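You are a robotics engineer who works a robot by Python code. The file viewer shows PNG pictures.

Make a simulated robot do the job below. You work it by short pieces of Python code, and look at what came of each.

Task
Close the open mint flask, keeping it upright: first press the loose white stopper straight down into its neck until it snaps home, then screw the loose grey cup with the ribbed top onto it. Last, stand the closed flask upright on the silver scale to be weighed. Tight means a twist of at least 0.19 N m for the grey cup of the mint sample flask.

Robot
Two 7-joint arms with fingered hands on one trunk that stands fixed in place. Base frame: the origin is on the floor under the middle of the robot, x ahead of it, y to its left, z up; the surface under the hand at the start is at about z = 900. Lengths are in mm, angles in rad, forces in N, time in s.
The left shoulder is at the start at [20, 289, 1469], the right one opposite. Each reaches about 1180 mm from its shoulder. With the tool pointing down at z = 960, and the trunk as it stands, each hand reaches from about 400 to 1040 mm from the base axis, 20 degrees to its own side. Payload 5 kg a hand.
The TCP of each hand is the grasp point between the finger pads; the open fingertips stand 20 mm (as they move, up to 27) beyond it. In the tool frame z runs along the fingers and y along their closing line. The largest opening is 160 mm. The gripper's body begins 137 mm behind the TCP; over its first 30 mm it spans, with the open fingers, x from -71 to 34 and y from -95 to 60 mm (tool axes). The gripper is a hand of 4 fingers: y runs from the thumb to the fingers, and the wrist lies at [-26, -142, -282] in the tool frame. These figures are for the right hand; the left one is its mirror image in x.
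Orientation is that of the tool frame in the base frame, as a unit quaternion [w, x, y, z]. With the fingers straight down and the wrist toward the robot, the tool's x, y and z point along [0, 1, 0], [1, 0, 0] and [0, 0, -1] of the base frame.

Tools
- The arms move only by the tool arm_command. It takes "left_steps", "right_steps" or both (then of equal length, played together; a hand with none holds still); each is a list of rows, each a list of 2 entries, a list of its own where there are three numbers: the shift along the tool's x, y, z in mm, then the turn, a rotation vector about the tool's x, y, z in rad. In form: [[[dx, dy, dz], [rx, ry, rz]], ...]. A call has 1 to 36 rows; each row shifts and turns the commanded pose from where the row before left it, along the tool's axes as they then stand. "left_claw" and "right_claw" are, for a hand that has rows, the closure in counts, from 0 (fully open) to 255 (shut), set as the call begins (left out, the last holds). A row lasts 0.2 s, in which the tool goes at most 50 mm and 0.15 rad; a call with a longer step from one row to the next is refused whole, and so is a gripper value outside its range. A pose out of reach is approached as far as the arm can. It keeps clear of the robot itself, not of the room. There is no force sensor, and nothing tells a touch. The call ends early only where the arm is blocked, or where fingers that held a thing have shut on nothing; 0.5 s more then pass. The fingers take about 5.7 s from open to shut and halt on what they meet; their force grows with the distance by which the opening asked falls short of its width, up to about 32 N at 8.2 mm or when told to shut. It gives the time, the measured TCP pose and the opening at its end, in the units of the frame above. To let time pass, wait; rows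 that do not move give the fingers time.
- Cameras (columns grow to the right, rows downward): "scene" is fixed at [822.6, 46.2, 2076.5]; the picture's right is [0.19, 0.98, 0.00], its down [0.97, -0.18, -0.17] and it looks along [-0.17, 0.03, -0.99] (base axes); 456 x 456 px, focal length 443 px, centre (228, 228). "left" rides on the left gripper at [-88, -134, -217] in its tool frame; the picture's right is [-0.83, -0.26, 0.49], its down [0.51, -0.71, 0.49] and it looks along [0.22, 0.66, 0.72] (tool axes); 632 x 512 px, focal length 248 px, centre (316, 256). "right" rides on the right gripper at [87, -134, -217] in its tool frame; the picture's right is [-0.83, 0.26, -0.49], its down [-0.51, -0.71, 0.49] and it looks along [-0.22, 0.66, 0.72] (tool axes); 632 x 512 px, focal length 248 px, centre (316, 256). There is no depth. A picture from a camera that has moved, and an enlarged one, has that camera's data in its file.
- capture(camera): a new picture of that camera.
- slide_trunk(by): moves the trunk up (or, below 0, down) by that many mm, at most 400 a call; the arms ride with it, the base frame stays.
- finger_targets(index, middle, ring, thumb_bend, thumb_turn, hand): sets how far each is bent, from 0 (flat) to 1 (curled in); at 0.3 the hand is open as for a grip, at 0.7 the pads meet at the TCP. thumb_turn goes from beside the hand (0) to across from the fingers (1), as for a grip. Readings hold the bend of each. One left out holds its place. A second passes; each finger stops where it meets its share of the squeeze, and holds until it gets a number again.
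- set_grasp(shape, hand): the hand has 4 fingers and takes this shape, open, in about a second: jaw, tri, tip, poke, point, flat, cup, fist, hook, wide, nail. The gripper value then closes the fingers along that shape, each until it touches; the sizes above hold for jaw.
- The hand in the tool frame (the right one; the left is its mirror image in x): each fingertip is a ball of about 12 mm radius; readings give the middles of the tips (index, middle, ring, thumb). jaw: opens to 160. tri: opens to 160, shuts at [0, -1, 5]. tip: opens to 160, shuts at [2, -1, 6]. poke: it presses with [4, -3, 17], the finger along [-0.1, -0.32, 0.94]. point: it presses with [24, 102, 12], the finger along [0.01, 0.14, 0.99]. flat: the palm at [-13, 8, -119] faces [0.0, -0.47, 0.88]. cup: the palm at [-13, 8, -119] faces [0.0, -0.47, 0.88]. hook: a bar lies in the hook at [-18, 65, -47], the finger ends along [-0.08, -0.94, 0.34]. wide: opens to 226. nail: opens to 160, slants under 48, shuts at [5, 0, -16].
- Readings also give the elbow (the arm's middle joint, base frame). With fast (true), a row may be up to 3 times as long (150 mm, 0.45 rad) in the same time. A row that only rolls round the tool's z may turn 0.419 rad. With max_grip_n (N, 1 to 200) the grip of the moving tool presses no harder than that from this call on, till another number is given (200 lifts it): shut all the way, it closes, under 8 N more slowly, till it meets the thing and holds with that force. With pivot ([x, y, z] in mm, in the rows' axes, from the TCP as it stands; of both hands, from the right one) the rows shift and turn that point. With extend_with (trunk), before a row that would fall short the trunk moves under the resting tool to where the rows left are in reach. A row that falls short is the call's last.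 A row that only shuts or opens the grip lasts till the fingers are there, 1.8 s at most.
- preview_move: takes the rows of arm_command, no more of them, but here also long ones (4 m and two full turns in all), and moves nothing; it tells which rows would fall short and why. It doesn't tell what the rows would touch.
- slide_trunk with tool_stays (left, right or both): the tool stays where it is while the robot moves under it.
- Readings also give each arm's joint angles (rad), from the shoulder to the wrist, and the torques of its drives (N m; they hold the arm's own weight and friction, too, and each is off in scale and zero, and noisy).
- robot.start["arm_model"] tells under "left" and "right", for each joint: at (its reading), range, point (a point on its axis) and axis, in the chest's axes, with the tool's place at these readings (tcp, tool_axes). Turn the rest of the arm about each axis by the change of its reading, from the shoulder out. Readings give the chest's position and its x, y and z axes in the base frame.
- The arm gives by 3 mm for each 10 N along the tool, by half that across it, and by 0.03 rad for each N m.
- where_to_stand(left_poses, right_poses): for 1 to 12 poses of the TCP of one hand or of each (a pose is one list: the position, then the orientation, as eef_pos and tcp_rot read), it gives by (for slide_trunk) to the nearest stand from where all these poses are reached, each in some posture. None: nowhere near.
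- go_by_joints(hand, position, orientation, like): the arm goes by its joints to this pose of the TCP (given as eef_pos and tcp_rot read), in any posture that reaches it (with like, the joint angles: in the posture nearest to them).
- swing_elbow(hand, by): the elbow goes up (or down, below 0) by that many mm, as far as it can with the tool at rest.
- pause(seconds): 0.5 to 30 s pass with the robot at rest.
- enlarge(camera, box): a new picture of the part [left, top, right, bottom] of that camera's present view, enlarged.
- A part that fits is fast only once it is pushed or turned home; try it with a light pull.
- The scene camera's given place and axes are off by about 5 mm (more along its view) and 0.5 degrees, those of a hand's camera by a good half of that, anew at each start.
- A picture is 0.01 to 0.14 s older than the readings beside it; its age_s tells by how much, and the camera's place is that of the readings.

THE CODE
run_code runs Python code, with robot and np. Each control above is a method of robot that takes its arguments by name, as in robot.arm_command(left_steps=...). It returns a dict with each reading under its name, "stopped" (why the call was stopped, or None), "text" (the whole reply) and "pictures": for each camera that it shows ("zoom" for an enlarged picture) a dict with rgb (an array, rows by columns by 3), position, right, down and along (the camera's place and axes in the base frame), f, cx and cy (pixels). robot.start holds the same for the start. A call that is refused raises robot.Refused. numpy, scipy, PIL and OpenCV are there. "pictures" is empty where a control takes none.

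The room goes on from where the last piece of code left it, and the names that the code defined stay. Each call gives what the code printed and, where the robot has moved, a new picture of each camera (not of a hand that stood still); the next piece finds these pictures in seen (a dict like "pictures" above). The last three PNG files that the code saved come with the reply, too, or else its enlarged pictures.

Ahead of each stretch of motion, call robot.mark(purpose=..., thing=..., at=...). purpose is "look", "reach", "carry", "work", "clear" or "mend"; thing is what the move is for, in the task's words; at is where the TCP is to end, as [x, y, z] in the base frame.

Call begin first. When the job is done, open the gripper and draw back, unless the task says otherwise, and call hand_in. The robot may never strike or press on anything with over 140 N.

Request:
begin()

```text
The code runs in /workdir/runs/start0.
clock: 0.0
left_eef_pos: [688.6, 352.5, 1401.1]
left_tcp_rot: [0.0, 0.708, 0.707, -0.002]
left_width: 159.7
left_shape: jaw
left_bend: [0.3, 0.3, 0.3, 0.3, 0.97]
left_fingertips: [[-10.6, 90.8, 5.3], [19.4, 91.5, 5.6], [48.7, 93.2, 0.8], [0.1, -93.3, 3.1]]
left_joint angles: [2.868, 0.143, -0.086, 1.868, -0.051, -0.342, -0.117]
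left_joint torques: [25.73, -4.3, 1.69, -19.4, 0.41, 3.45, 0.25]
left_elbow: [175.5, 356.0, 1887.2]
right_eef_pos: [604.6, -206.3, 1349.6]
right_tcp_rot: [0.0, 0.707, 0.707, -0.001]
right_width: 159.5
right_shape: jaw
right_bend: [0.3, 0.3, 0.3, 0.3, 0.97]
right_fingertips: [[11.0, 91.4, 5.2], [-18.6, 91.6, 5.9], [-47.5, 93.2, -0.3], [0.3, -92.7, 2.5]]
right_joint angles: [2.962, -0.112, 0.07, 2.162, 0.166, -0.145, -0.033]
right_joint torques: [19.42, 5.09, -3.17, -16.3, 0.19, 4.82, -0.04]
right_elbow: [133.2, -236.8, 1899.4]
trunk travel left (down, up): [-471.0, 219.0]
chest position: [9.5, 1.3, 1469.1]
chest axes: [[1.0, 0.0, -0.0062], [0.0, 1.0, -0.0011], [0.0062, 0.0011, 1.0]]
at 0 s; pictures: scene, right, left
```

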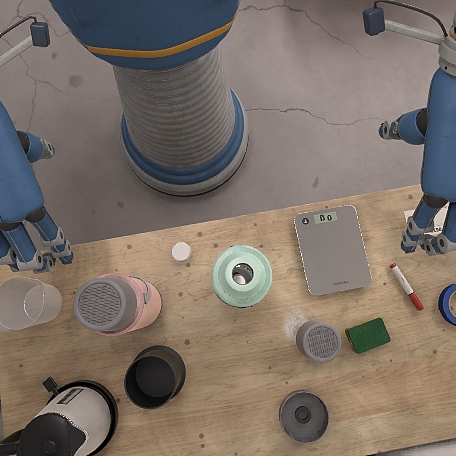

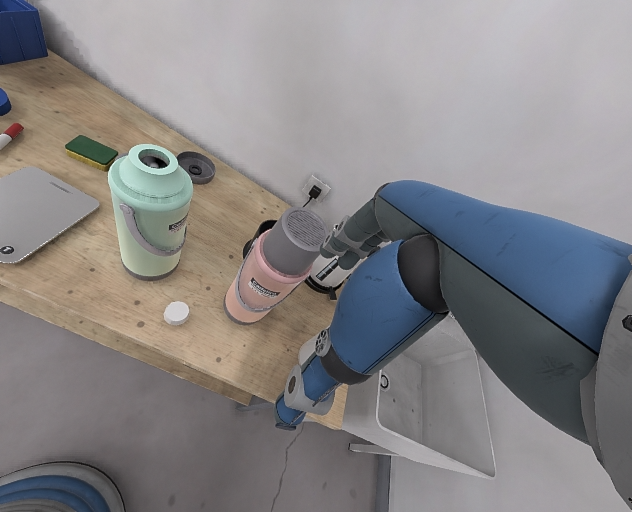

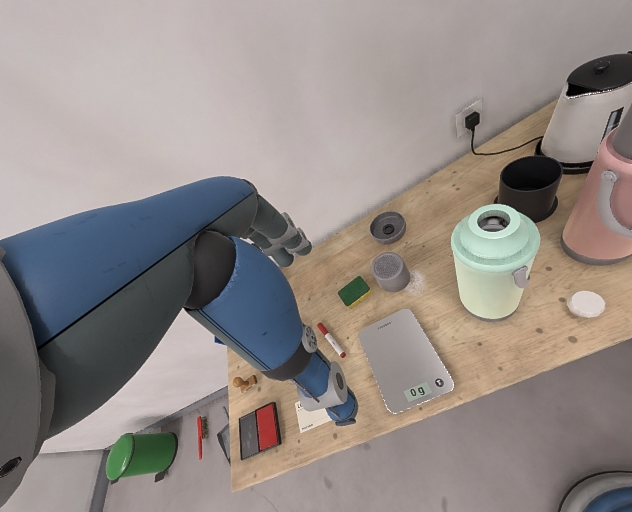

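```python
from PIL import Image
import json
print(robot.start.keys())
print(robot.start["arm_model"])
for k,v in robot.start["pictures"].items():
    print(k,{a:b for a,b in v.items() if a!='rgb'})
Z={}
def zoom(cam,box,name):
    r=robot.enlarge(camera=cam,box=box)
    p=r["pictures"]["zoom"]; Z[name]=p
    Image.fromarray(p['rgb']).save(name+'.png')
    print(name,p['rgb'].shape,{a:b for a,b in p.items() if a!='rgb'})
    return p
zoom('scene',[160,215,290,345],'s1');zoom('scene',[270,290,400,420],'s2');zoom('scene',[270,180,400,310],'s3')
```

```text
dict_keys(['stopped', 'text', 'clock', 'left_eef_pos', 'left_tcp_rot', 'left_width', 'left_shape', 'left_bend', 'left_fingertips', 'left_joint angles', 'left_joint torques', 'left_elbow', 'right_eef_pos', 'right_tcp_rot', 'right_width', 'right_shape', 'right_bend', 'right_fingertips', 'right_joint angles', 'right_joint torques', 'right_elbow', 'trunk travel left (down, up)', 'chest position', 'chest axes', 'pictures', 'arm_model'])
{'left': {'at': [2.86723, 0.14312, -0.0857, 1.86785, -0.05131, -0.34139, -0.11746], 'range': [[-1.15192, 2.96706], [-0.40143, 2.56563], [-2.56563, 2.56563], [0.03491, 2.51327], [-2.86234, 2.86234], [-2.00713, 2.00713], [-3.00197, 3.00197]], 'point': [[10.9, 206.7, 1.2], [10.9, 287.5, 1.3], [46.1, 306.5, 129.4], [161.4, 353.8, 418.6], [290.6, 364.6, 375.7], [526.0, 375.8, 223.3], [559.6, 375.8, 179.7]], 'axis': [[0.0, -1.0, -0.0011], [-0.9643, -0.0003, 0.265], [-0.2623, -0.1416, -0.9545], [-0.1202, 0.9863, -0.1133], [-0.8388, -0.0398, 0.5431], [0.0928, -0.9932, 0.0705], [-0.6107, -0.0008, 0.7918]], 'slides': [False, False, False, False, False, False, False], 'tcp': [671.6, 349.7, -57.1], 'tool_axes': [[0.0, 1.0, 0.001], [0.9999, 0.0, 0.0112], [0.0112, 0.001, -0.9999]]}, 'right': {'at': [2.96182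, -0.1124, 0.06981, 2.16246, 0.16563, -0.14504, -0.03386], 'range': [[-1.15192, 2.96706], [-0.40143, 2.56563], [-2.56563, 2.56563], [0.03491, 2.51327], [-2.86234, 2.86234], [-2.00713, 2.00713], [-3.00197, 3.00197]], 'point': [[10.9, -209.8, 0.8], [10.9, -290.6, 0.7], [33.9, -275.7, 132.0], [121.6, -238.5, 432.2], [240.4, -234.5, 365.0], [442.2, -235.7, 169.9], [475.8, -235.7, 126.3]], 'axis': [[0.0, -1.0, -0.0011], [0.985, 0.0002, -0.1727], [0.1716, 0.1111, 0.9789], [-0.0881, 0.9914, -0.0971], [0.7187, -0.0042, -0.6953], [-0.0269, -0.9994, -0.0217], [0.6108, 0.0008, -0.7918]], 'slides': [False, False, False, False, False, False, False], 'tcp': [587.8, -209.1, -110.4], 'tool_axes': [[0.0001, 1.0, 0.001], [0.9999, -0.0001, 0.0113], [0.0113, 0.001, -0.9999]]}}
scene {'position': array([ 822.6,   46.2, 2076.5]), 'right': array([0.1853, 0.9827, 0.    ]), 'down': array([ 0.9682, -0.1825, -0.1712]), 'along': array([-0.1682,  0.0317, -0.9852]), 'f': 443.4, 'cx': 228.0, 'cy': 228.0, 'age_s': 0.038}
right {'position': array([ 472.1, -118.2, 1568.4]), 'right': array([ 0.2596, -0.8339,  0.4871]), 'down': array([-0.709 , -0.507 , -0.4902]), 'along': array([ 0.6557, -0.2182, -0.7228]), 'f': 247.7, 'cx': 316.0, 'cy': 256.0, 'age_s': 0.045}
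left {'position': array([ 556. ,  265.7, 1619.2]), 'right': array([-0.2585, -0.8348, -0.4861]), 'down': array([-0.7091,  0.5056, -0.4914]), 'along': array([ 0.656 ,  0.2177, -0.7227]), 'f': 247.7, 'cx': 316.0, 'cy': 256.0, 'age_s': 0.035}
s1 (456, 456, 3) {'position': array([ 822.6,   46.2, 2076.5]), 'right': array([0.1853, 0.9827, 0.    ]), 'down': array([ 0.9682, -0.1825, -0.1712]), 'along': array([-0.1682,  0.0317, -0.9852]), 'f': 1555.4, 'cx': 238.5, 'cy': 45.6, 'age_s': 0.038}
s2 (456, 456, 3) {'position': array([ 822.6,   46.2, 2076.5]), 'right': array([0.1853, 0.9827, 0.    ]), 'down': array([ 0.9682, -0.1825, -0.1712]), 'along': array([-0.1682,  0.0317, -0.9852]), 'f': 1555.4, 'cx': -147.3, 'cy': -217.5, 'age_s': 0.038}
s3 (456, 456, 3) {'position': array([ 822.6,   46.2, 2076.5]), 'right': array([0.1853, 0.9827, 0.    ]), 'down': array([ 0.9682, -0.1825, -0.1712]), 'along': array([-0.1682,  0.0317, -0.9852]), 'f': 1555.4, 'cx': -147.3, 'cy': 168.4, 'age_s': 0.038}
at 0 s; pictures: s1.png, s2.png, s3.png
```

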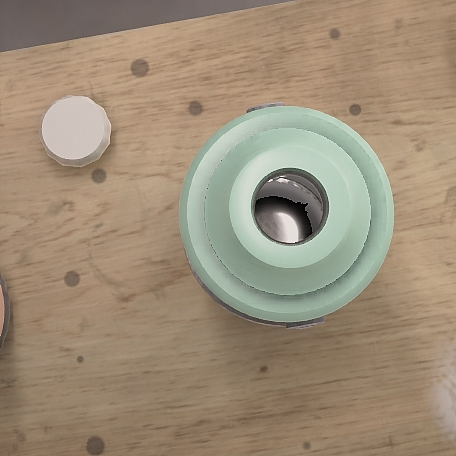

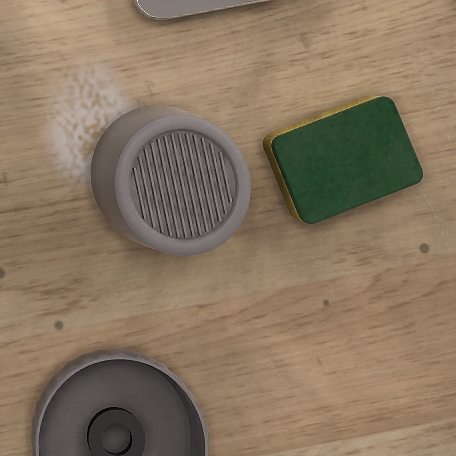

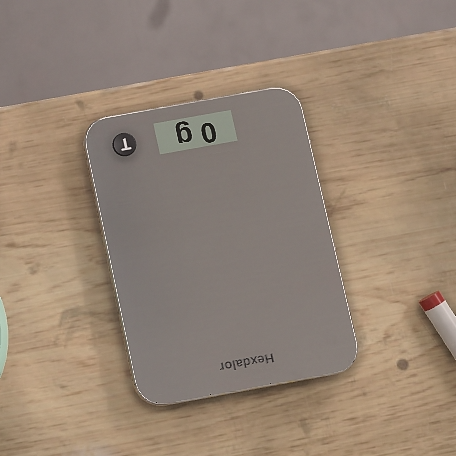

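```python
zoom('right',[75,130,235,290],'r1');zoom('right',[136,273,216,353],'r2');zoom('left',[425,190,565,330],'l1')
```

```text
r1 (512, 632, 3) {'position': array([ 472.1, -118.2, 1568.4]), 'right': array([ 0.2596, -0.8339,  0.4871]), 'down': array([-0.709 , -0.507 , -0.4902]), 'along': array([ 0.6557, -0.2182, -0.7228]), 'f': 792.6, 'cx': 831.2, 'cy': 403.2, 'age_s': 0.045}
r2 (512, 632, 3) {'position': array([ 472.1, -118.2, 1568.4]), 'right': array([ 0.2596, -0.8339,  0.4871]), 'down': array([-0.709 , -0.507 , -0.4902]), 'along': array([ 0.6557, -0.2182, -0.7228]), 'f': 1585.2, 'cx': 1212.0, 'cy': -108.8, 'age_s': 0.045}
l1 (512, 632, 3) {'position': array([ 556. ,  265.7, 1619.2]), 'right': array([-0.2585, -0.8348, -0.4861]), 'down': array([-0.7091,  0.5056, -0.4914]), 'along': array([ 0.656 ,  0.2177, -0.7227]), 'f': 905.8, 'cx': -338.6, 'cy': 241.4, 'age_s': 0.035}
at 0 s; pictures: r1.png, r2.png, l1.png
```

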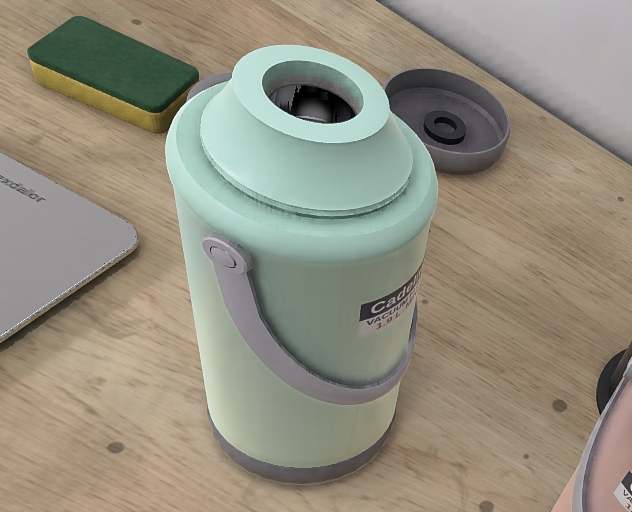

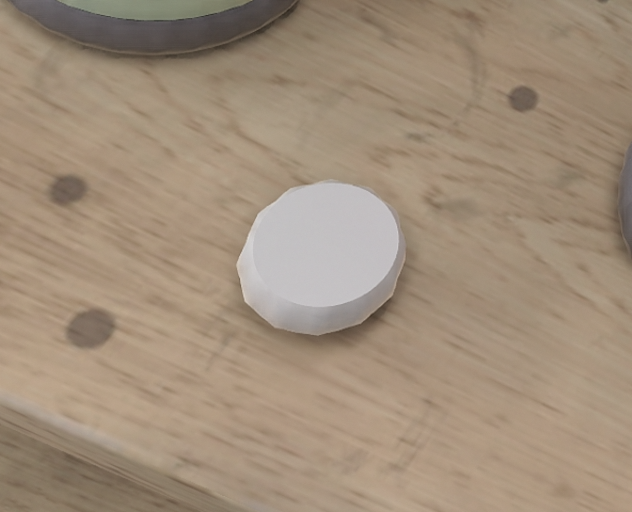

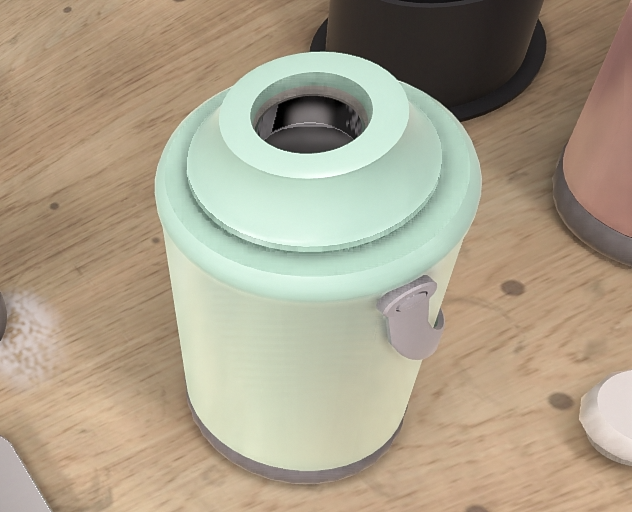

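```python
zoom('left',[350,230,440,320],'l2');zoom('left',[542,260,632,350],'l3');zoom('right',[205,195,345,335],'r3')
```

```text
l2 (512, 632, 3) {'position': array([ 556. ,  265.7, 1619.2]), 'right': array([-0.2585, -0.8348, -0.4861]), 'down': array([-0.7091,  0.5056, -0.4914]), 'along': array([ 0.656 ,  0.2177, -0.7227]), 'f': 1409.1, 'cx': -133.4, 'cy': 147.9, 'age_s': 0.035}
l3 (512, 632, 3) {'position': array([ 556. ,  265.7, 1619.2]), 'right': array([-0.2585, -0.8348, -0.4861]), 'down': array([-0.7091,  0.5056, -0.4914]), 'along': array([ 0.656 ,  0.2177, -0.7227]), 'f': 1409.1, 'cx': -1165.7, 'cy': -22.8, 'age_s': 0.035}
r3 (512, 632, 3) {'position': array([ 472.1, -118.2, 1568.4]), 'right': array([ 0.2596, -0.8339,  0.4871]), 'down': array([-0.709 , -0.507 , -0.4902]), 'along': array([ 0.6557, -0.2182, -0.7228]), 'f': 905.8, 'cx': 465.9, 'cy': 223.1, 'age_s': 0.045}
at 0 s; pictures: l2.png, l3.png, r3.png
```

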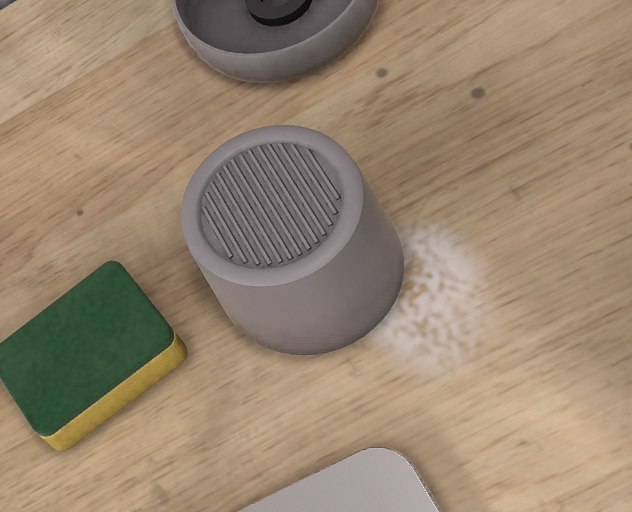

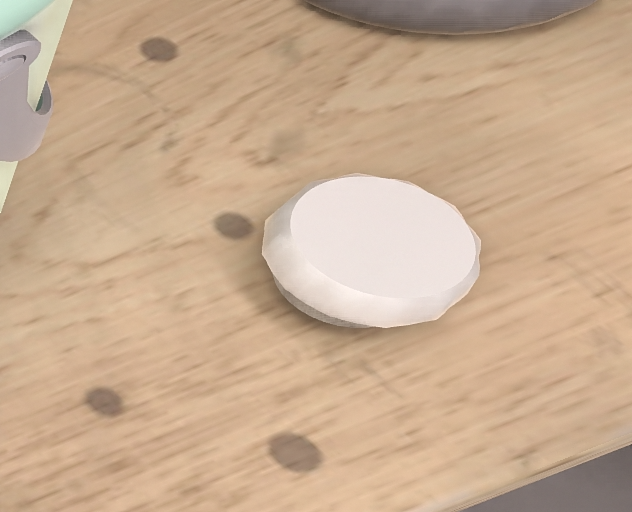

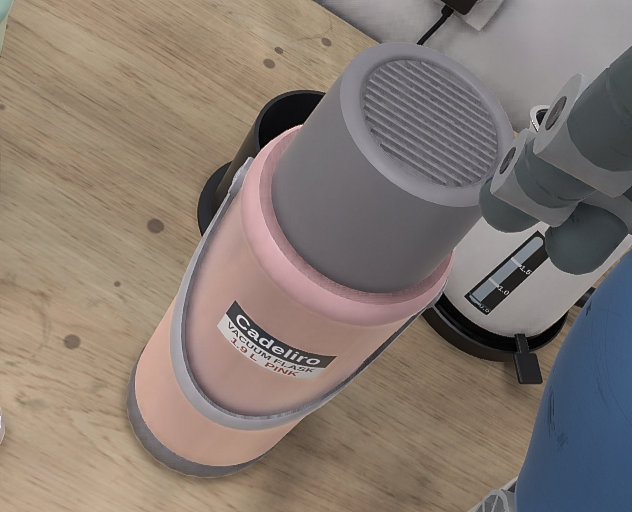

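```python
from scipy.spatial.transform import Rotation as Rot
from scipy.optimize import least_squares
import cv2
np.set_printoptions(precision=2,suppress=True)
def ray(p,u,v):
    d=np.array(p['along'])+np.array(p['right'])*(u-p['cx'])/p['f']+np.array(p['down'])*(v-p['cy'])/p['f']
    return np.array(p['position'],float),d/np.linalg.norm(d)
def proj(p,X):
    d=np.atleast_2d(X)-p['position']; z=d@p['along']
    return np.stack([p['cx']+p['f']*(d@p['right'])/z,p['cy']+p['f']*(d@p['down'])/z],1)
def onz(p,u,v,z):
    o,d=ray(p,u,v); return o+d*(z-o[2])/d[2]
def tri(*obs):
    A=np.zeros((3,3));b=np.zeros(3);rs=[]
    for n,u,v in obs:
        o,d=ray(Z[n] if isinstance(n,str) else n,u,v);M=np.eye(3)-np.outer(d,d);A+=M;b+=M@o;rs.append((o,M))
    X=np.linalg.solve(A,b)
    return X,[round(np.linalg.norm(M@(X-o)),1) for o,M in rs]
print('neck',tri(('s1',290.5,206),('r1',311,92),('l1',312.5,113)))
print('stopper',tri(('s1',74,129),('r2',326,244),('l3',383,237)))
print('cup',tri(('s2',184,184),('l2',271,205)))
print('dot1',tri(('s1',140,67),('r2',91,327),('l3',294,452)))
print('dot2',tri(('s1',195,108),('r2',68,190),('l3',104,401)))
print('dot3',tri(('s1',99,176),('l3',233,225)))
print('pinktop',tri((robot.start['pictures']['scene'],100,305),('r3',430,122)))
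for n,pts in [('s3',[(124,144),(88,120),(297,85),(360,370),(142,408)])]:
    for u,v in pts: print(onz(Z[n],u,v,920))
```

```text
neck (array([ 772.43,   88.43, 1234.62]), [np.float64(4.3), np.float64(0.9), np.float64(4.0)])
stopper (array([672.22, -42.54, 943.88]), [np.float64(6.3), np.float64(0.9), np.float64(6.2)])
cup (array([954.07, 258.89, 979.5 ]), [np.float64(6.3), np.float64(6.3)])
dot1 (array([628.32,  11.83, 892.97]), [np.float64(7.4), np.float64(0.6), np.float64(7.5)])
dot2 (array([666.92,  48.11, 892.5 ]), [np.float64(7.4), np.float64(1.1), np.float64(7.6)])
dot3 (array([705.34, -33.55, 892.48]), [np.float64(7.5), np.float64(7.5)])
pinktop (array([ 780.25, -175.  , 1276.81]), [np.float64(2.2), np.float64(2.2)])
[644.78 288.64 920.  ]
[621.61 265.78 920.  ]
[624.5  427.97 920.  ]
[842.95 423.39 920.  ]
[840.22 259.27 920.  ]
at 0 s; pictures: none, as the robot has not moved
```

```python
import time
SZ={'scene':(456,456),'left':(632,512),'right':(632,512)}
def hires(cam,n=3):
    W,H=SZ[cam]; tiles=[]
    for j in range(n):
        for i in range(n):
            b=[round(i*W/n),round(j*H/n),round((i+1)*W/n),round((j+1)*H/n)]
            tiles.append(robot.enlarge(camera=cam,box=b)['pictures']['zoom'])
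    return tiles
def stitch(tiles,cam,n=3):
    W,H=SZ[cam]; f0=443.4 if cam=='scene' else 247.7
    p=dict(tiles[0]); p.update(f=f0*n,cx=W*n/2,cy=H*n/2)
    out=np.zeros((H*n,W*n,3),np.uint8)
    for t in tiles:
        s=p['f']/t['f']
        M=np.array([[s,0,p['cx']-0.5-s*(t['cx']-0.5)],[0,s,p['cy']-0.5-s*(t['cy']-0.5)]])
        w=cv2.warpAffine(t['rgb'],M,(W*n,H*n),flags=cv2.INTER_LINEAR,borderMode=cv2.BORDER_REPLICATE)
        m=cv2.warpAffine(np.ones(t['rgb'].shape[:2],np.uint8),M,(W*n,H*n),flags=cv2.INTER_NEAREST)
        m=cv2.dilate(m,np.ones((3,3),np.uint8))>0
        out[m]=w[m]
    p['rgb']=out; p['cam']=cam
    return p
t=time.time()
V={}
for c in ['scene','right','left']:
    tl=hires(c); print([(x['f'],x['cx'],x['cy']) for x in tl])
    V[c+'0']=stitch(tl,c); Image.fromarray(V[c+'0']['rgb']).save(c+'0.png')
print(time.time()-t)
```

```text
[(1330.2, 684.0, 684.0), (1330.2, 228.0, 684.0), (1330.2, -228.0, 684.0), (1330.2, 684.0, 228.0), (1330.2, 228.0, 228.0), (1330.2, -228.0, 228.0), (1330.2, 684.0, -228.0), (1330.2, 228.0, -228.0), (1330.2, -228.0, -228.0)]
[(741.6, 946.2, 766.5), (741.6, 316.0, 766.5), (741.6, -314.2, 766.5), (741.9, 946.5, 256.0), (745.4, 316.0, 256.0), (741.9, -314.5, 256.0), (741.6, 946.2, -254.5), (741.6, 316.0, -254.5), (741.6, -314.2, -254.5)]
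[(741.6, 946.2, 766.5), (741.6, 316.0, 766.5), (741.6, -314.2, 766.5), (741.9, 946.5, 256.0), (745.4, 316.0, 256.0), (741.9, -314.5, 256.0), (741.6, 946.2, -254.5), (741.6, 316.0, -254.5), (741.6, -314.2, -254.5)]
22.877763032913208
at 0 s; pictures: scene0.png, right0.png, left0.png
```

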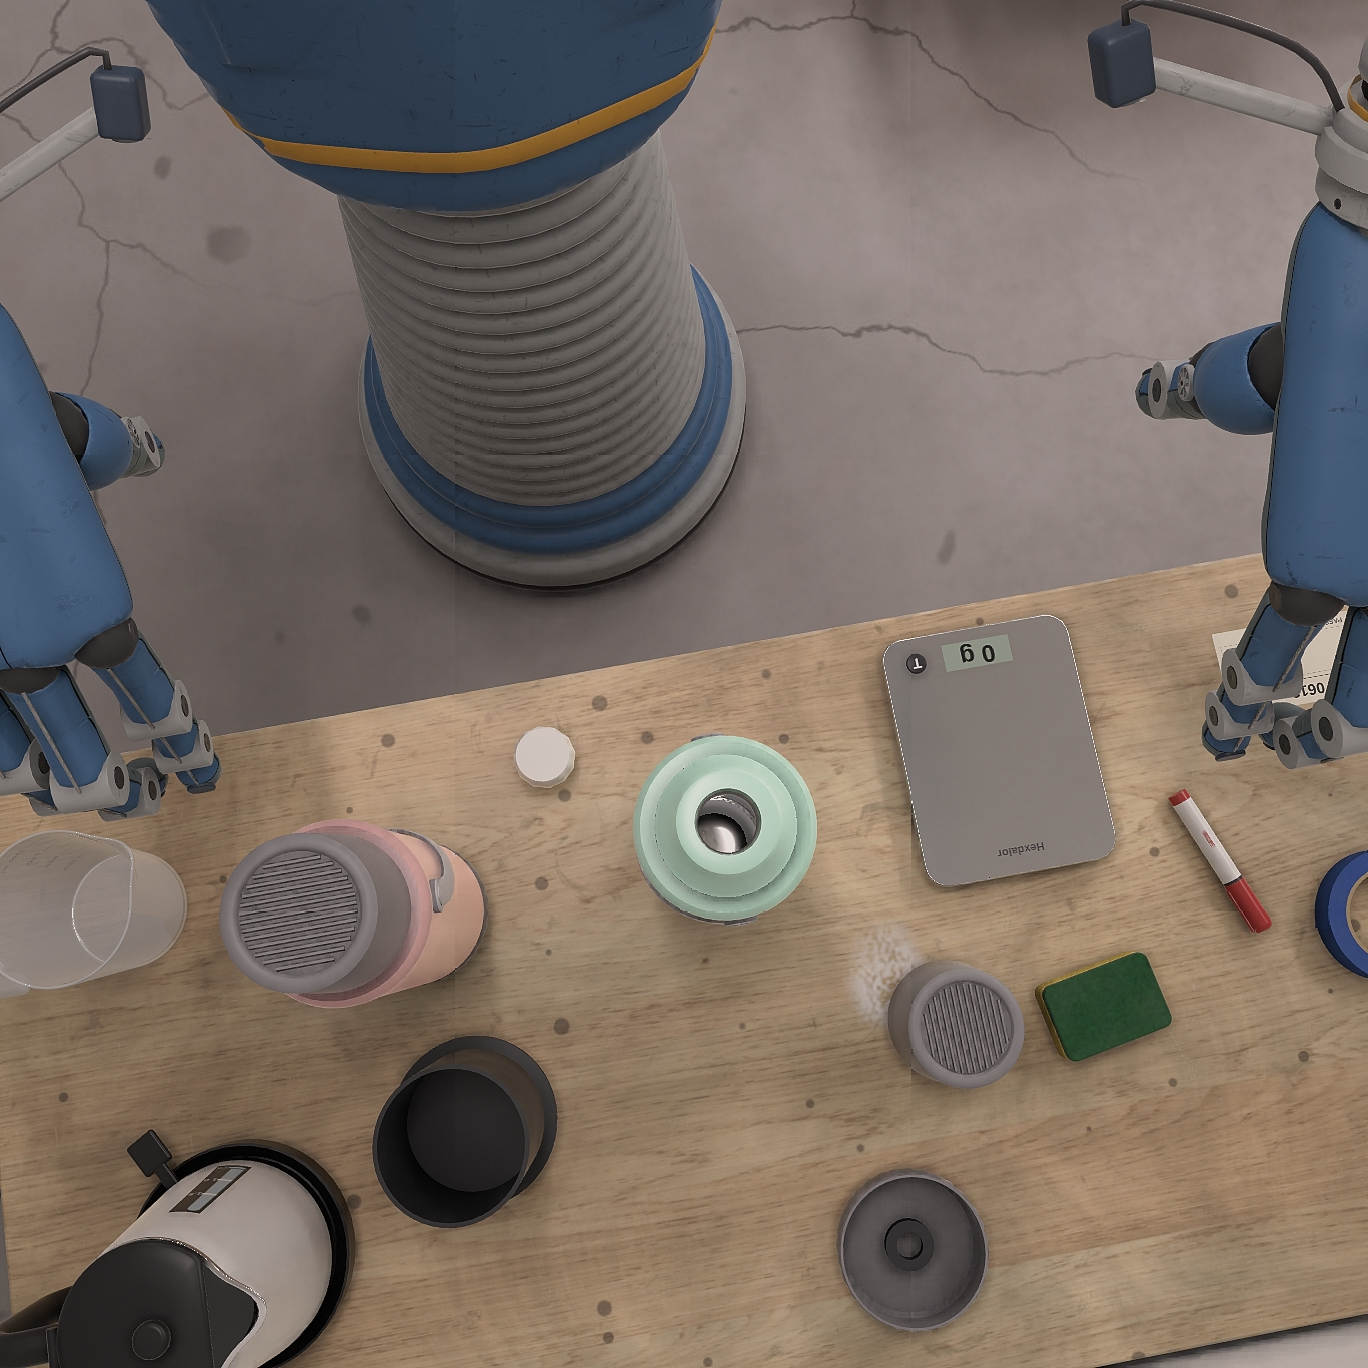

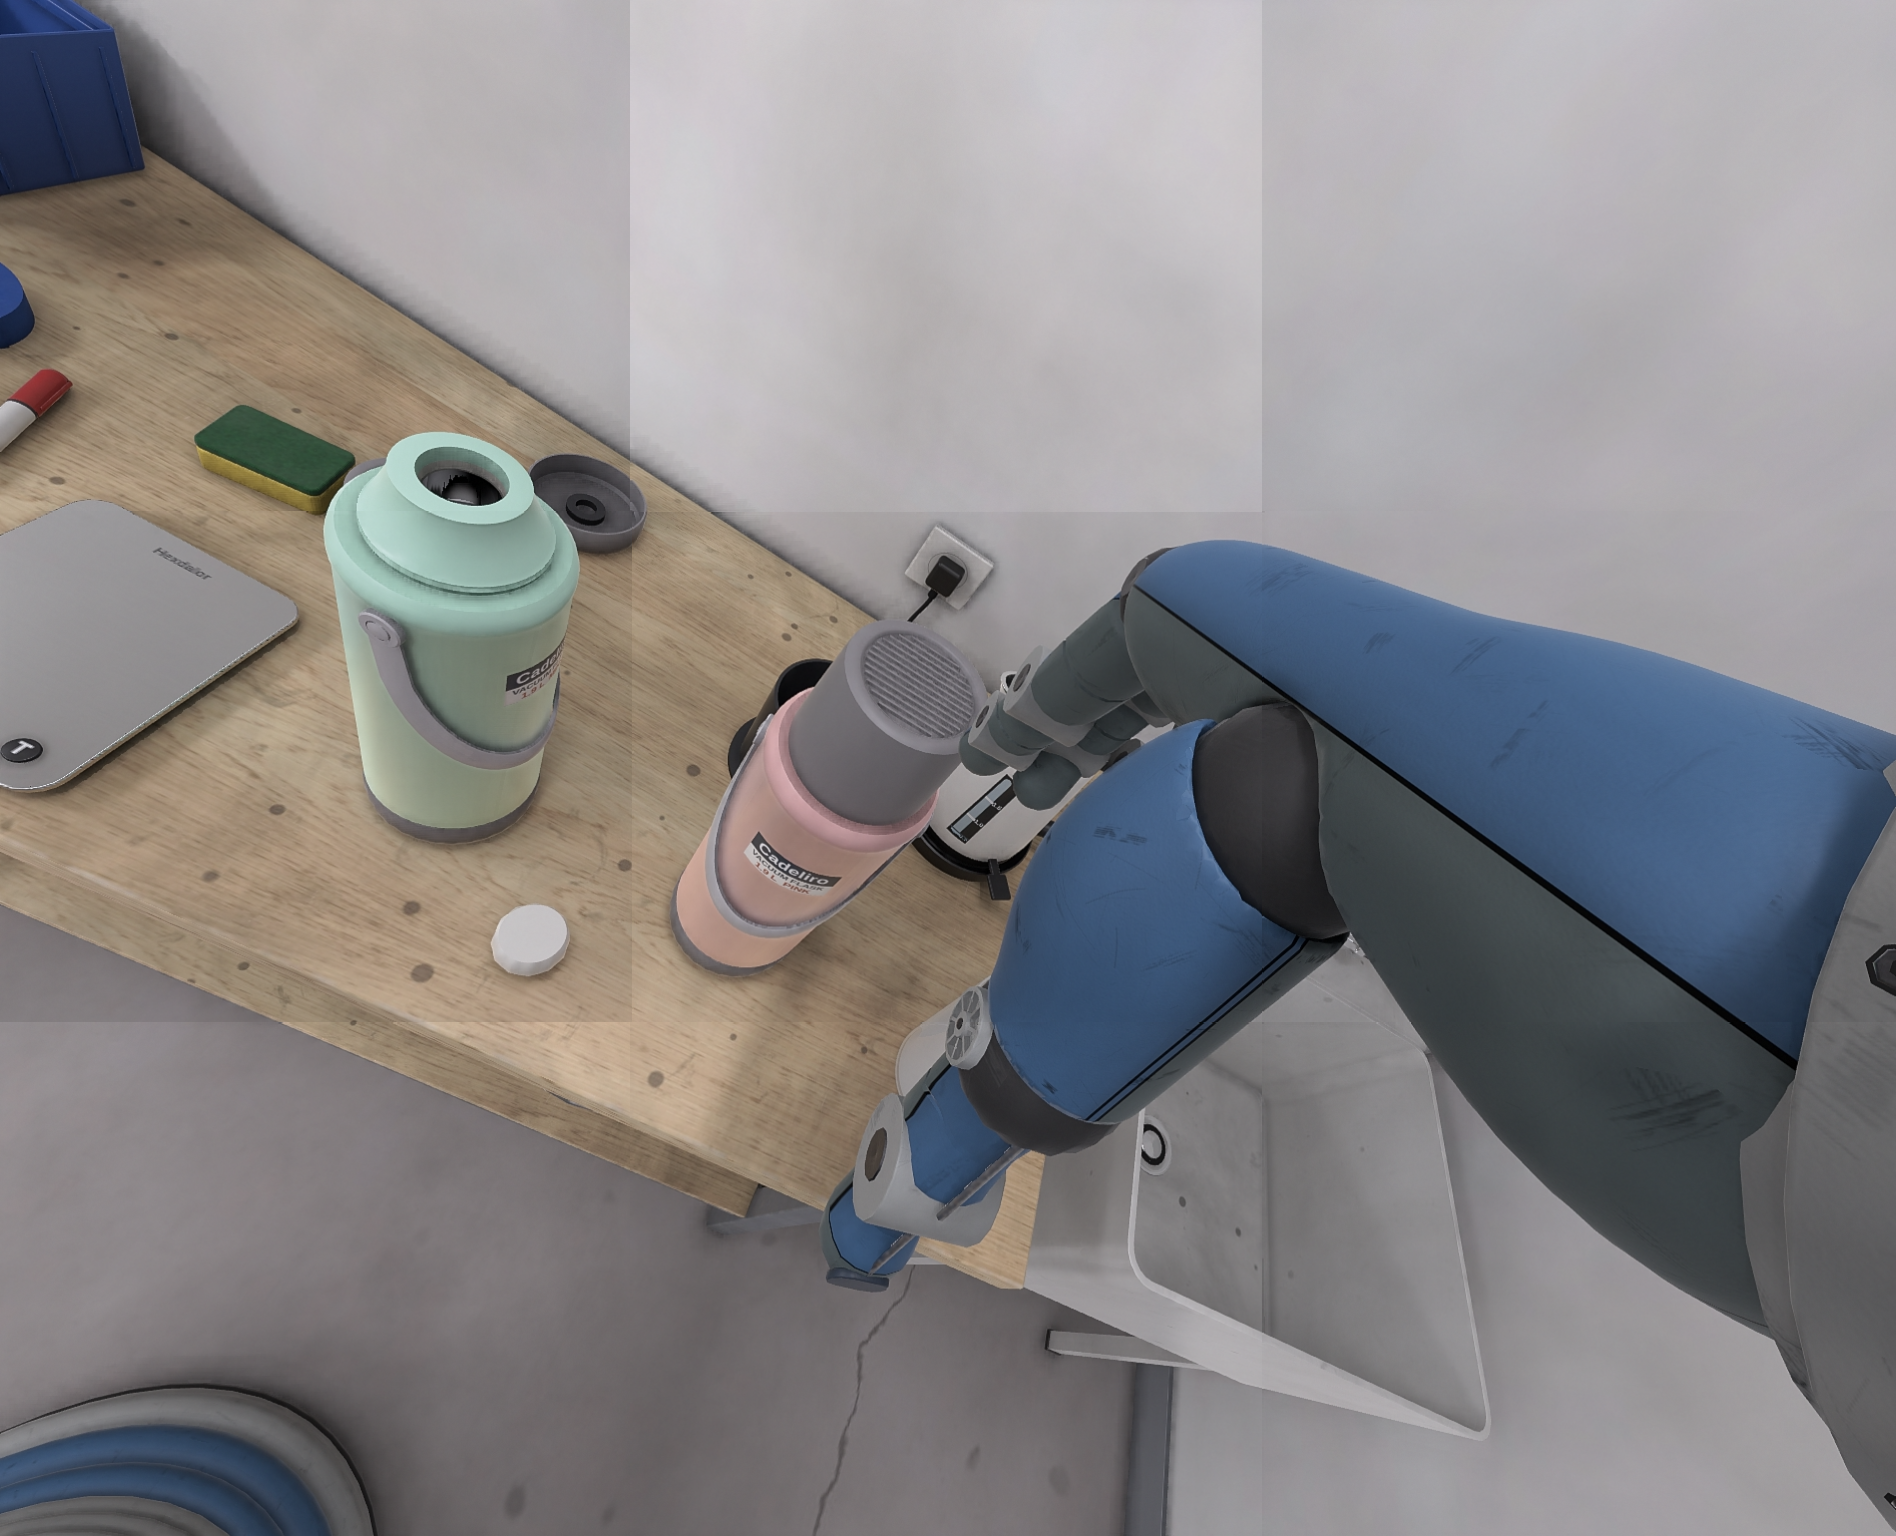

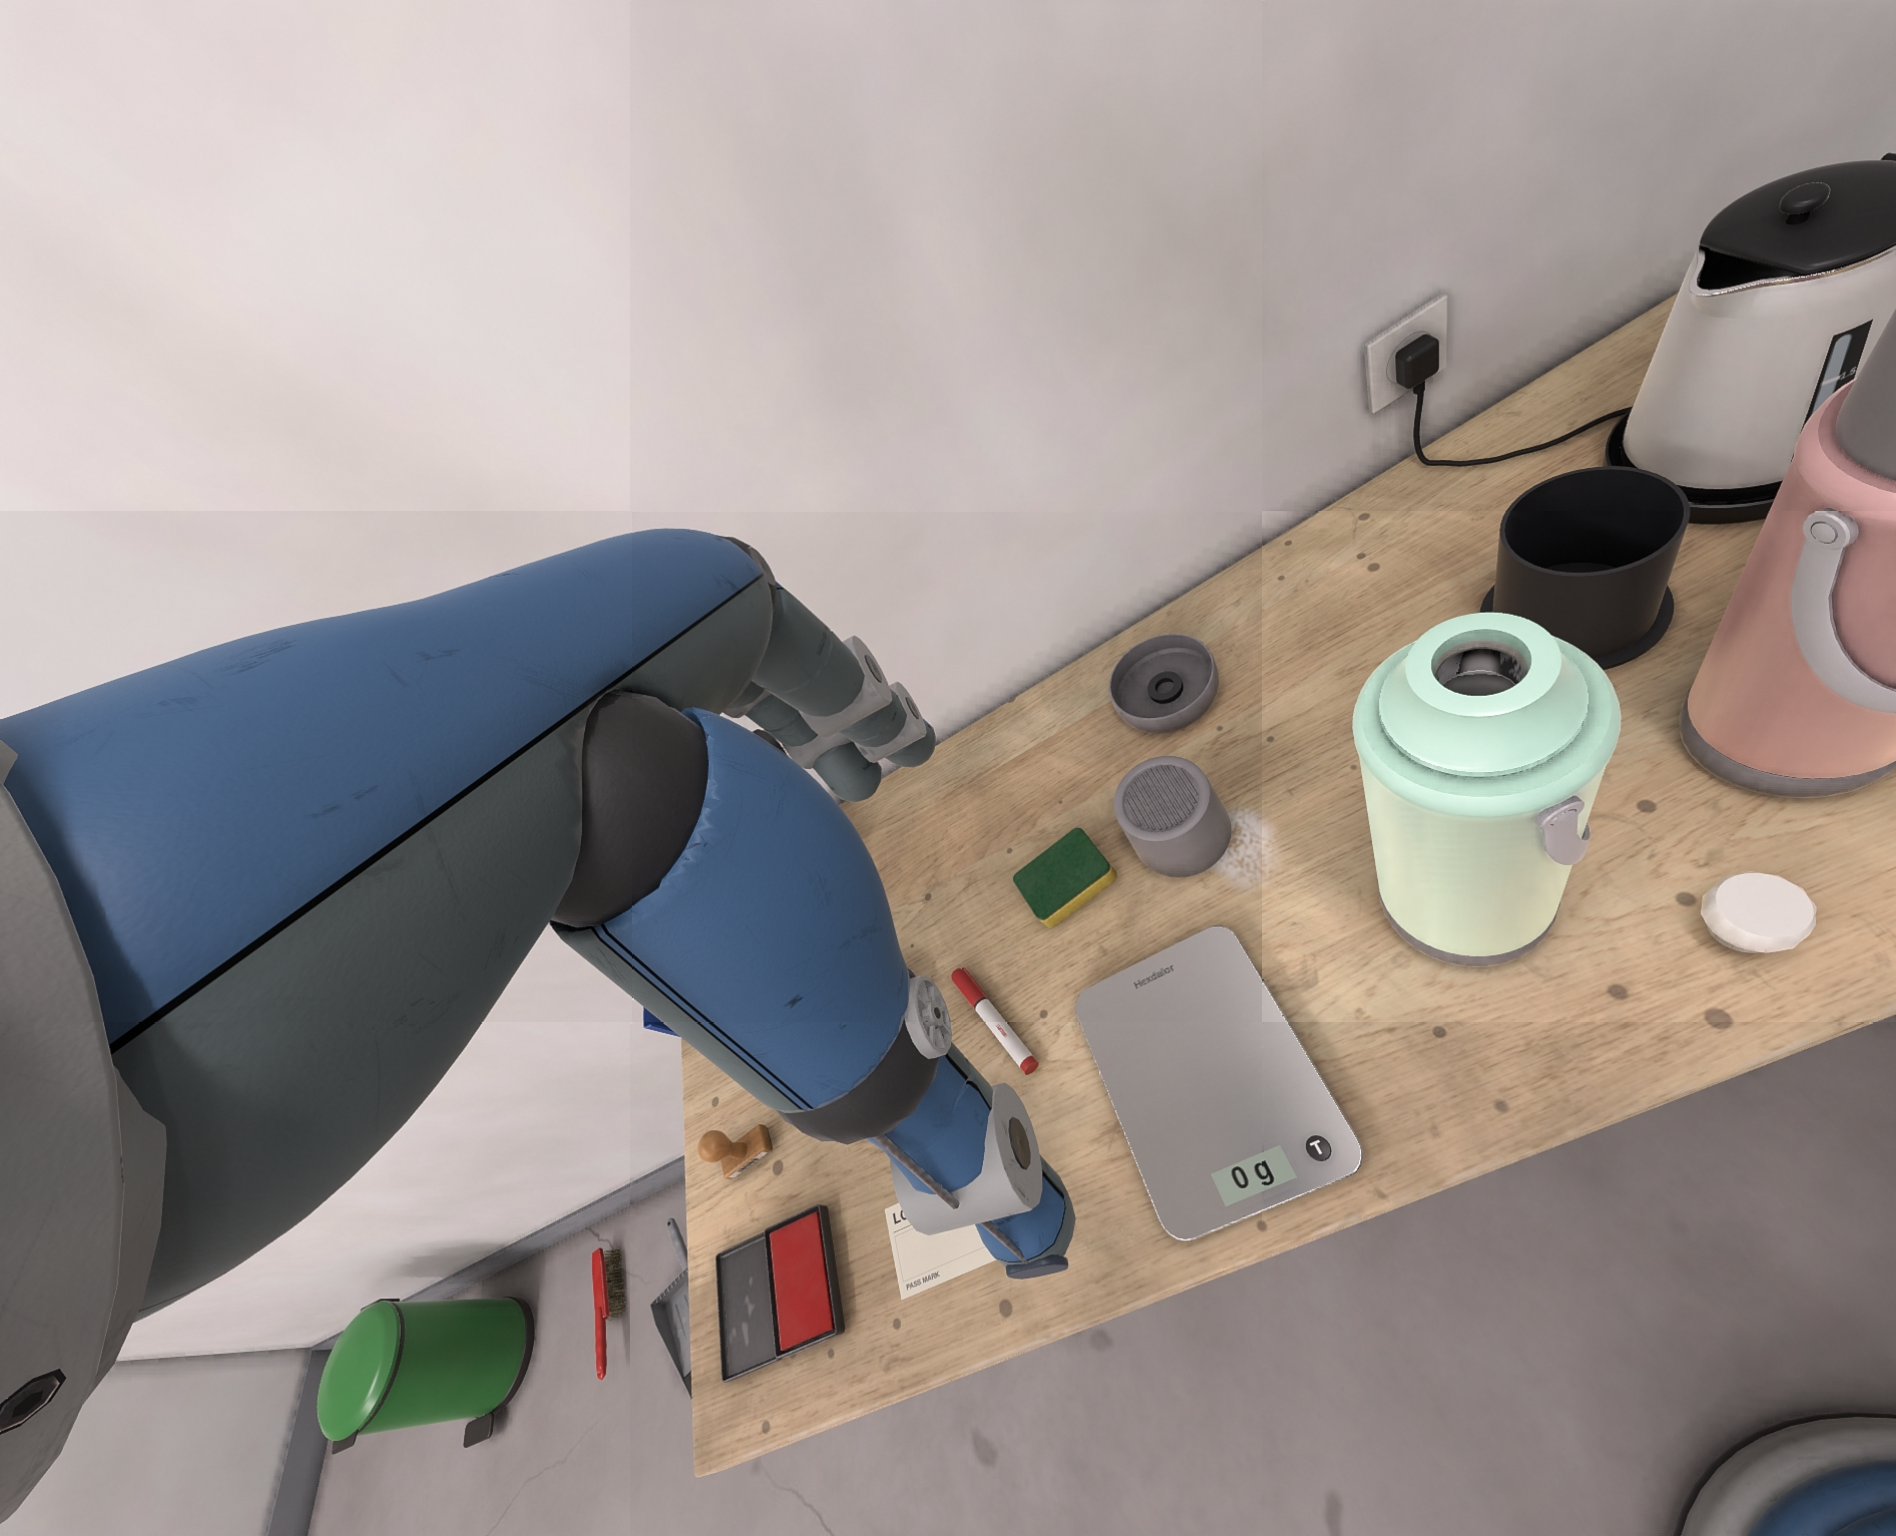

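```python
COR={'scene':np.zeros(6),'left':np.zeros(6),'right':np.zeros(6)}; ZT=895.
def corr(p,cam=None,C=None):
    C=COR if C is None else C
    c=C[cam or p['cam']]
    R=np.stack([p['right'],p['down'],p['along']],1); U,_,Wt=np.linalg.svd(R); R=U@Wt
    q=dict(p); q['position']=np.array(p['position'])+R@c[:3]
    R2=R@Rot.from_rotvec(c[3:]).as_matrix(); q['right'],q['down'],q['along']=R2.T
    return q
def onzs(p,uv,z):
    uv=np.atleast_2d(uv)
    d=p['along'][None]+np.outer((uv[:,0]-p['cx'])/p['f'],p['right'])+np.outer((uv[:,1]-p['cy'])/p['f'],p['down'])
    return p['position']+d*((z-p['position'][2])/d[:,2])[:,None]
X0,X1,Y0,Y1=590,1240,-480,760
def rect(p,z):
    xs,ys=np.meshgrid(np.arange(X0,X1),np.arange(Y0,Y1),indexing='ij')
    P=np.stack([xs.ravel(),ys.ravel(),np.full(xs.size,z)],1)
    uv=proj(p,P)-0.5; uv[((P-p['position'])@p['along'])<20]=-10
    uv=uv.reshape(xs.shape+(2,)).astype(np.float32)
    return cv2.remap(p['rgb'],uv[...,0],uv[...,1],cv2.INTER_LINEAR)
def woodmask(im):
    f=im.astype(float)+1; r,g,b=f[...,0],f[...,1],f[...,2]
    return (r/b>1.15)&(r/b<2.0)&(r/g>1.05)&(r/g<1.35)&(g/b>1.08)&(r>60)
def hp(im):
    g=np.log(im.astype(np.float32).mean(2)+5); return cv2.GaussianBlur(g,(0,0),1.0)-cv2.GaussianBlur(g,(0,0),6)
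def match(a,b,S=22,h=18,thr=0.65):
    pa,pb=corr(V[a]),corr(V[b]); A,B=rect(pa,ZT),rect(pb,ZT); ma,mb=woodmask(A),woodmask(B); A,B=hp(A),hp(B); out=[]
    for i in range(h+S,A.shape[0]-h-S,20):
        for j in range(h+S,A.shape[1]-h-S,20):
            if ma[i-h-4:i+h+5,j-h-4:j+h+5].mean()<0.97 or mb[i-h:i+h+1,j-h:j+h+1].mean()<0.6: continue
            r=cv2.matchTemplate(B[i-h-S:i+h+S+1,j-h-S:j+h+S+1],A[i-h:i+h+1,j-h:j+h+1],cv2.TM_CCOEFF_NORMED)
            k,l=np.unravel_index(r.argmax(),r.shape)
            if r[k,l]<thr or min(k,l)==0 or max(k,l)==2*S: continue
            ii,jj=i+k-S,j+l-S
            if mb[ii-h:ii+h+1,jj-h:jj+h+1].mean()<0.97: continue
            dk=0.5*(r[k-1,l]-r[k+1,l])/(r[k-1,l]-2*r[k,l]+r[k+1,l]); dl=0.5*(r[k,l-1]-r[k,l+1])/(r[k,l-1]-2*r[k,l]+r[k,l+1])
            out.append([X0+i,Y0+j,X0+ii+dk,Y0+jj+dl])
    o=np.array(out)
    if len(o)==0: return None
    zz=np.full((len(o),1),ZT)
    return proj(pa,np.hstack([o[:,:2],zz])),proj(pb,np.hstack([o[:,2:],zz]))
M={}
for a,b in [('scene0','right0'),('scene0','left0'),('right0','left0')]:
    M[a,b]=match(a,b); print(a,b,len(M[a,b][0]))
EXTRA=[]
def bundle():
    global ZT
    names=sorted({n for k in M for n in k if not n.startswith('scene')})
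    def unpack(x): return {'scene':x[0:6],'left':x[6:12],'right':x[12:18]},x[18],{n:x[19+6*i:25+6*i] for i,n in enumerate(names)}
    def res(x,rep=False):
        C,z,E=unpack(x); r=[]
        P={n:corr(V[n],C=C) for k in M for n in k}
        for n in names: P[n]=corr(P[n],cam=n,C=E)
        for (a,b),m in M.items():
            if m is None: continue
            d=(onzs(P[a],m[0],z)-onzs(P[b],m[1],z))[:,:2]
            if rep: print(a,b,len(d),np.median(np.abs(d),0))
            d=d.ravel()/0.4; r.append(np.sign(d)*np.sqrt(np.log1p(d*d)))
        r.append(C['scene']/np.array([5,5,8,.009,.009,.009]))
        for k in('left','right'): r.append(C[k]/np.array([3,3,4,.005,.005,.005]))
        for n in names: r.append(E[n]/np.array([.3,.3,.3,.001,.001,.001]))
        r.append([(z-900)/10])
        for fn in EXTRA: r.append(fn(C,z))
        return np.concatenate(r)
    x0=np.concatenate([COR['scene'],COR['left'],COR['right'],[ZT],np.zeros(6*len(names))])
    sc=np.concatenate([[1,1,1,.002,.002,.002]*3,[1],[1,1,1,.002,.002,.002]*len(names)])
    s=least_squares(res,x0,x_scale=sc); C,ZT,E=unpack(s.x); COR.update(C); res(s.x,True)
    sd=np.sqrt(np.diag(np.linalg.inv(s.jac.T@s.jac)))
    for i,k in enumerate(['scene','left','right']): print(k,C[k][:3],np.degrees(C[k][3:]),'sd',sd[6*i:6*i+3],np.degrees(sd[6*i+3:6*i+6]))
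    print('ZT',ZT,sd[18]); print({n:(E[n][:3].round(2).tolist(),(E[n][3:]*1e3).round(1).tolist()) for n in names})
    return E
E=bundle()
for k in list(M): M[k]=match(*k,S=6)
E=bundle()
for n in Z: Z[n]['cam']={'s':'scene','r':'right','l':'left'}[n[0]]
def ctri(*obs): return tri(*[(corr(Z[n] if n in Z else V[n]),u,v) for n,u,v in obs])
print('neck',ctri(('s1',290.5,206),('r1',311,92),('l1',312.5,113)))
print('stopper',ctri(('s1',74,129),('r2',326,244),('l3',383,237)))
print('cup',ctri(('s2',184,184),('l2',271,205)))
```

```text
scene0 right0 405
scene0 left0 394
right0 left0 302
scene0 right0 405 [0.04 0.09]
scene0 left0 394 [0.04 0.12]
right0 left0 302 [0.05 0.1 ]
scene [ 0.4  -2.89  6.83] [-0.14  0.25 -0.45] sd [2.17 2.67 4.32] [0.04 0.04 0.18]
left [ 2.37 -2.59 -0.97] [-0.29  0.46 -0.05] sd [2.37 2.12 2.49] [0.1  0.1  0.14]
right [-2.5  -1.71 -0.78] [ 0.16  0.09 -0.03] sd [2.23 2.33 2.49] [0.1  0.1  0.14]
ZT 903.6417037119509 5.553315831921014
{'left0': ([0.02, -0.03, -0.01], [-0.2, 0.3, -0.0]), 'right0': ([-0.02, -0.02, -0.0], [0.1, 0.1, -0.0])}
scene0 right0 416 [0.03 0.06]
scene0 left0 402 [0.03 0.11]
right0 left0 347 [0.04 0.12]
scene [ 0.13 -2.58  6.62] [-0.12  0.27 -0.43] sd [2.17 2.67 4.32] [0.03 0.04 0.18]
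left [ 2.22 -2.62 -0.92] [-0.29  0.47 -0.03] sd [2.37 2.12 2.49] [0.1  0.1  0.14]
right [-2.57 -1.56 -0.91] [ 0.15  0.1  -0.01] sd [2.23 2.33 2.49] [0.1  0.1  0.14]
ZT 903.3984414363935 5.552761953562548
{'left0': ([0.02, -0.03, -0.01], [-0.2, 0.3, -0.0]), 'right0': ([-0.03, -0.02, -0.01], [0.1, 0.1, -0.0])}
neck (array([ 769.25,   89.05, 1240.03]), [np.float64(0.6), np.float64(0.7), np.float64(0.5)])
stopper (array([670.27, -40.26, 954.81]), [np.float64(0.6), np.float64(0.2), np.float64(0.5)])
cup (array([948.95, 258.25, 983.39]), [np.float64(0.6), np.float64(0.6)])
at 0 s; pictures: none, as the robot has not moved
```

```python
from scipy.ndimage import map_coordinates
def getp(n): return corr(Z[n] if n in Z else V[n])
def circ(c,r,n=90,a0=0,a1=360,nrm=None):
    a=np.radians(np.linspace(a0,a1,n,endpoint=False)); P=np.stack([r*np.cos(a),r*np.sin(a),0*a],1)
    if nrm is not None: P=Rot.from_rotvec([nrm[0],nrm[1],0]).apply(P)
    return np.array(c)+P
def edgepts(n,c,r,w=5,a0=0,a1=360,nrm=None,thr=2.0):
    p=getp(n); im=cv2.GaussianBlur(p['rgb'].astype(np.float32),(0,0),0.9)
    uv=proj(p,circ(c,r,90,a0,a1,nrm)); t=np.gradient(uv,axis=0); nn=np.stack([t[:,1],-t[:,0]],1); nn/=np.linalg.norm(nn,axis=1)[:,None]
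    s=np.arange(-w,w+.01,0.25); out=[]
    for q,m in zip(uv,nn):
        pts=q+np.outer(s,m)-0.5
        if pts.min()<0 or pts[:,0].max()>im.shape[1]-1 or pts[:,1].max()>im.shape[0]-1: continue
        pr=np.stack([map_coordinates(im[...,k],[pts[:,1],pts[:,0]],order=1) for k in range(3)],1)
        g=np.linalg.norm(pr[4:]-pr[:-4],axis=1); k=g.argmax()
        if g[k]>thr and 0<k<len(g)-1: out.append(q+m*s[k+2])
    return np.array(out)
def fitcirc(views,c,r,ws=(6,3,2),fix={}):
    x=np.array([*c,r],float); free=[i for i in range(4) if i not in fix]
    for i in fix: x[i]=fix[i]
    for w in ws:
        D=[]
        for v in views:
            v=(v,0,360) if isinstance(v,str) else v
            e=edgepts(v[0],x[:3],x[3],w,v[1],v[2])
            if len(e): D.append((getp(v[0]),e))
        def res(y):
            xx=x.copy(); xx[free]=y
            return np.concatenate([np.linalg.norm(onzs(p,e,xx[2])[:,:2]-xx[:2],axis=1)-xx[3] for p,e in D])
        s=least_squares(res,x[free],loss='cauchy',f_scale=0.3); x[free]=s.x
    print('circle',x,'med res',np.median(np.abs(s.fun)).round(2),len(s.fun)); return x
def draw(n,circs=(),pts=(),name=None,sc=1):
    p=getp(n); im=cv2.resize(p['rgb'],None,fx=sc,fy=sc,interpolation=cv2.INTER_CUBIC)
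    for c in circs:
        for u,v in proj(p,circ(c[:3],c[3],60))*sc: cv2.circle(im,(int(u),int(v)),1,(255,0,0),-1)
    for X in pts:
        u,v=proj(p,X)[0]*sc; cv2.drawMarker(im,(int(u),int(v)),(255,255,0),cv2.MARKER_CROSS,9)
    Image.fromarray(im).save((name or n+'_o')+'.png'); return im
neck=fitcirc(['s1','r1','l1'],[769.3,89,1240],32.5)
hole=fitcirc(['s1','r1','l1'],[769.3,89,1240],20.7)
stop=fitcirc(['s1','r2','l3'],[670.3,-40.3,954.8],23.5)
cupt=fitcirc(['s2','l2'],[949,258.3,983.4],38.5)
def rz(n,u,v,c):
    # closest approach of a silhouette ray to the axis
    o,d=ray(getp(n),u,v); t=-((o[:2]-c[:2])@d[:2])/(d[:2]@d[:2]); X=o+t*d; return np.array([np.linalg.norm(X[:2]-c[:2]),X[2]])
def oncyl(n,u,v,c,r):
    o,d=ray(getp(n),u,v); e=o[:2]-c[:2]; a=d[:2]@d[:2]; b=e@d[:2]; t=(-b-np.sqrt(b*b-a*(e@e-r*r)))/a; X=o+t*d
    return np.array([np.degrees(np.arctan2(X[1]-c[1],X[0]-c[0])),X[2]])
print('body',rz('l1',175,320,neck),rz('l1',412,385,neck),rz('l1',155,185,neck),rz('l1',482,180,neck),rz('l1',188,165,neck),rz('l1',442,160,neck))
print('thread top',oncyl('l1',315,245,neck,46.5),'bottom',oncyl('l1',300,484,neck,58),'base ring',oncyl('l1',300,470,neck,59))
print('cup',rz('l2',210,285,cupt),rz('l2',385,215,cupt),rz('l2',187,240,cupt),rz('l2',358,168,cupt),rz('l2',228,316,cupt),rz('l2',399,245,cupt),oncyl('l2',330,351,cupt,50))
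print('stopper',rz('l3',263,250,stop),rz('r2',237,264,stop),rz('r2',406,250,stop),oncyl('r2',317,335,stop,26),oncyl('l3',320,320,stop,20))
print('bail',[oncyl('r1',u,v,neck,64) for u,v in [(224,254),(245,345),(275,378),(310,398),(355,404),(390,385),(355,388)]])
cs=[neck,hole,stop,cupt,[*neck[:2],ZT,59],[*neck[:2],1215,46.5],[*cupt[:2],ZT,50],[*stop[:2],ZT,20],[*stop[:2],940,26]]
draw('l1',cs);draw('l2',cs);draw('l3',cs)
```

```text
circle [ 770.24   88.8  1239.04   32.36] med res 0.12 257
circle [ 770.18   88.81 1239.9    20.79] med res 0.12 270
circle [670.37 -40.54 954.97  22.47] med res 0.14 223
circle [949.05 258.61 985.12  36.91] med res 0.22 161
body [  60.76 1048.53] [ 58.8  987.67] [  60.29 1201.25] [  59.27 1209.17] [  45.72 1210.44] [  45.53 1215.6 ]
thread top [ 147.06 1209.02] bottom [149.72 904.66] base ring [148.71 938.04]
cup [ 47.81 950.97] [ 49.09 930.28] [ 43.91 999.52] [ 46.9  983.54] [ 49.78 913.12] [ 49.08 894.16] [166.37 906.21]
stopper [ 22.31 904.48] [ 26.4 932.4] [ 24.74 966.02] [-150.36  933.45] [118.79 913.05]
bail [array([-179.9, 1172.6]), array([-173.81, 1095.42]), array([-160.49, 1068.9 ]), array([-144.32, 1049.23]), array([-121.02, 1032.23]), array([ -97.87, 1032.81]), array([-122.04, 1054.06])]
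at 0 s; pictures: l1_o.png, l2_o.png, l3_o.png
```

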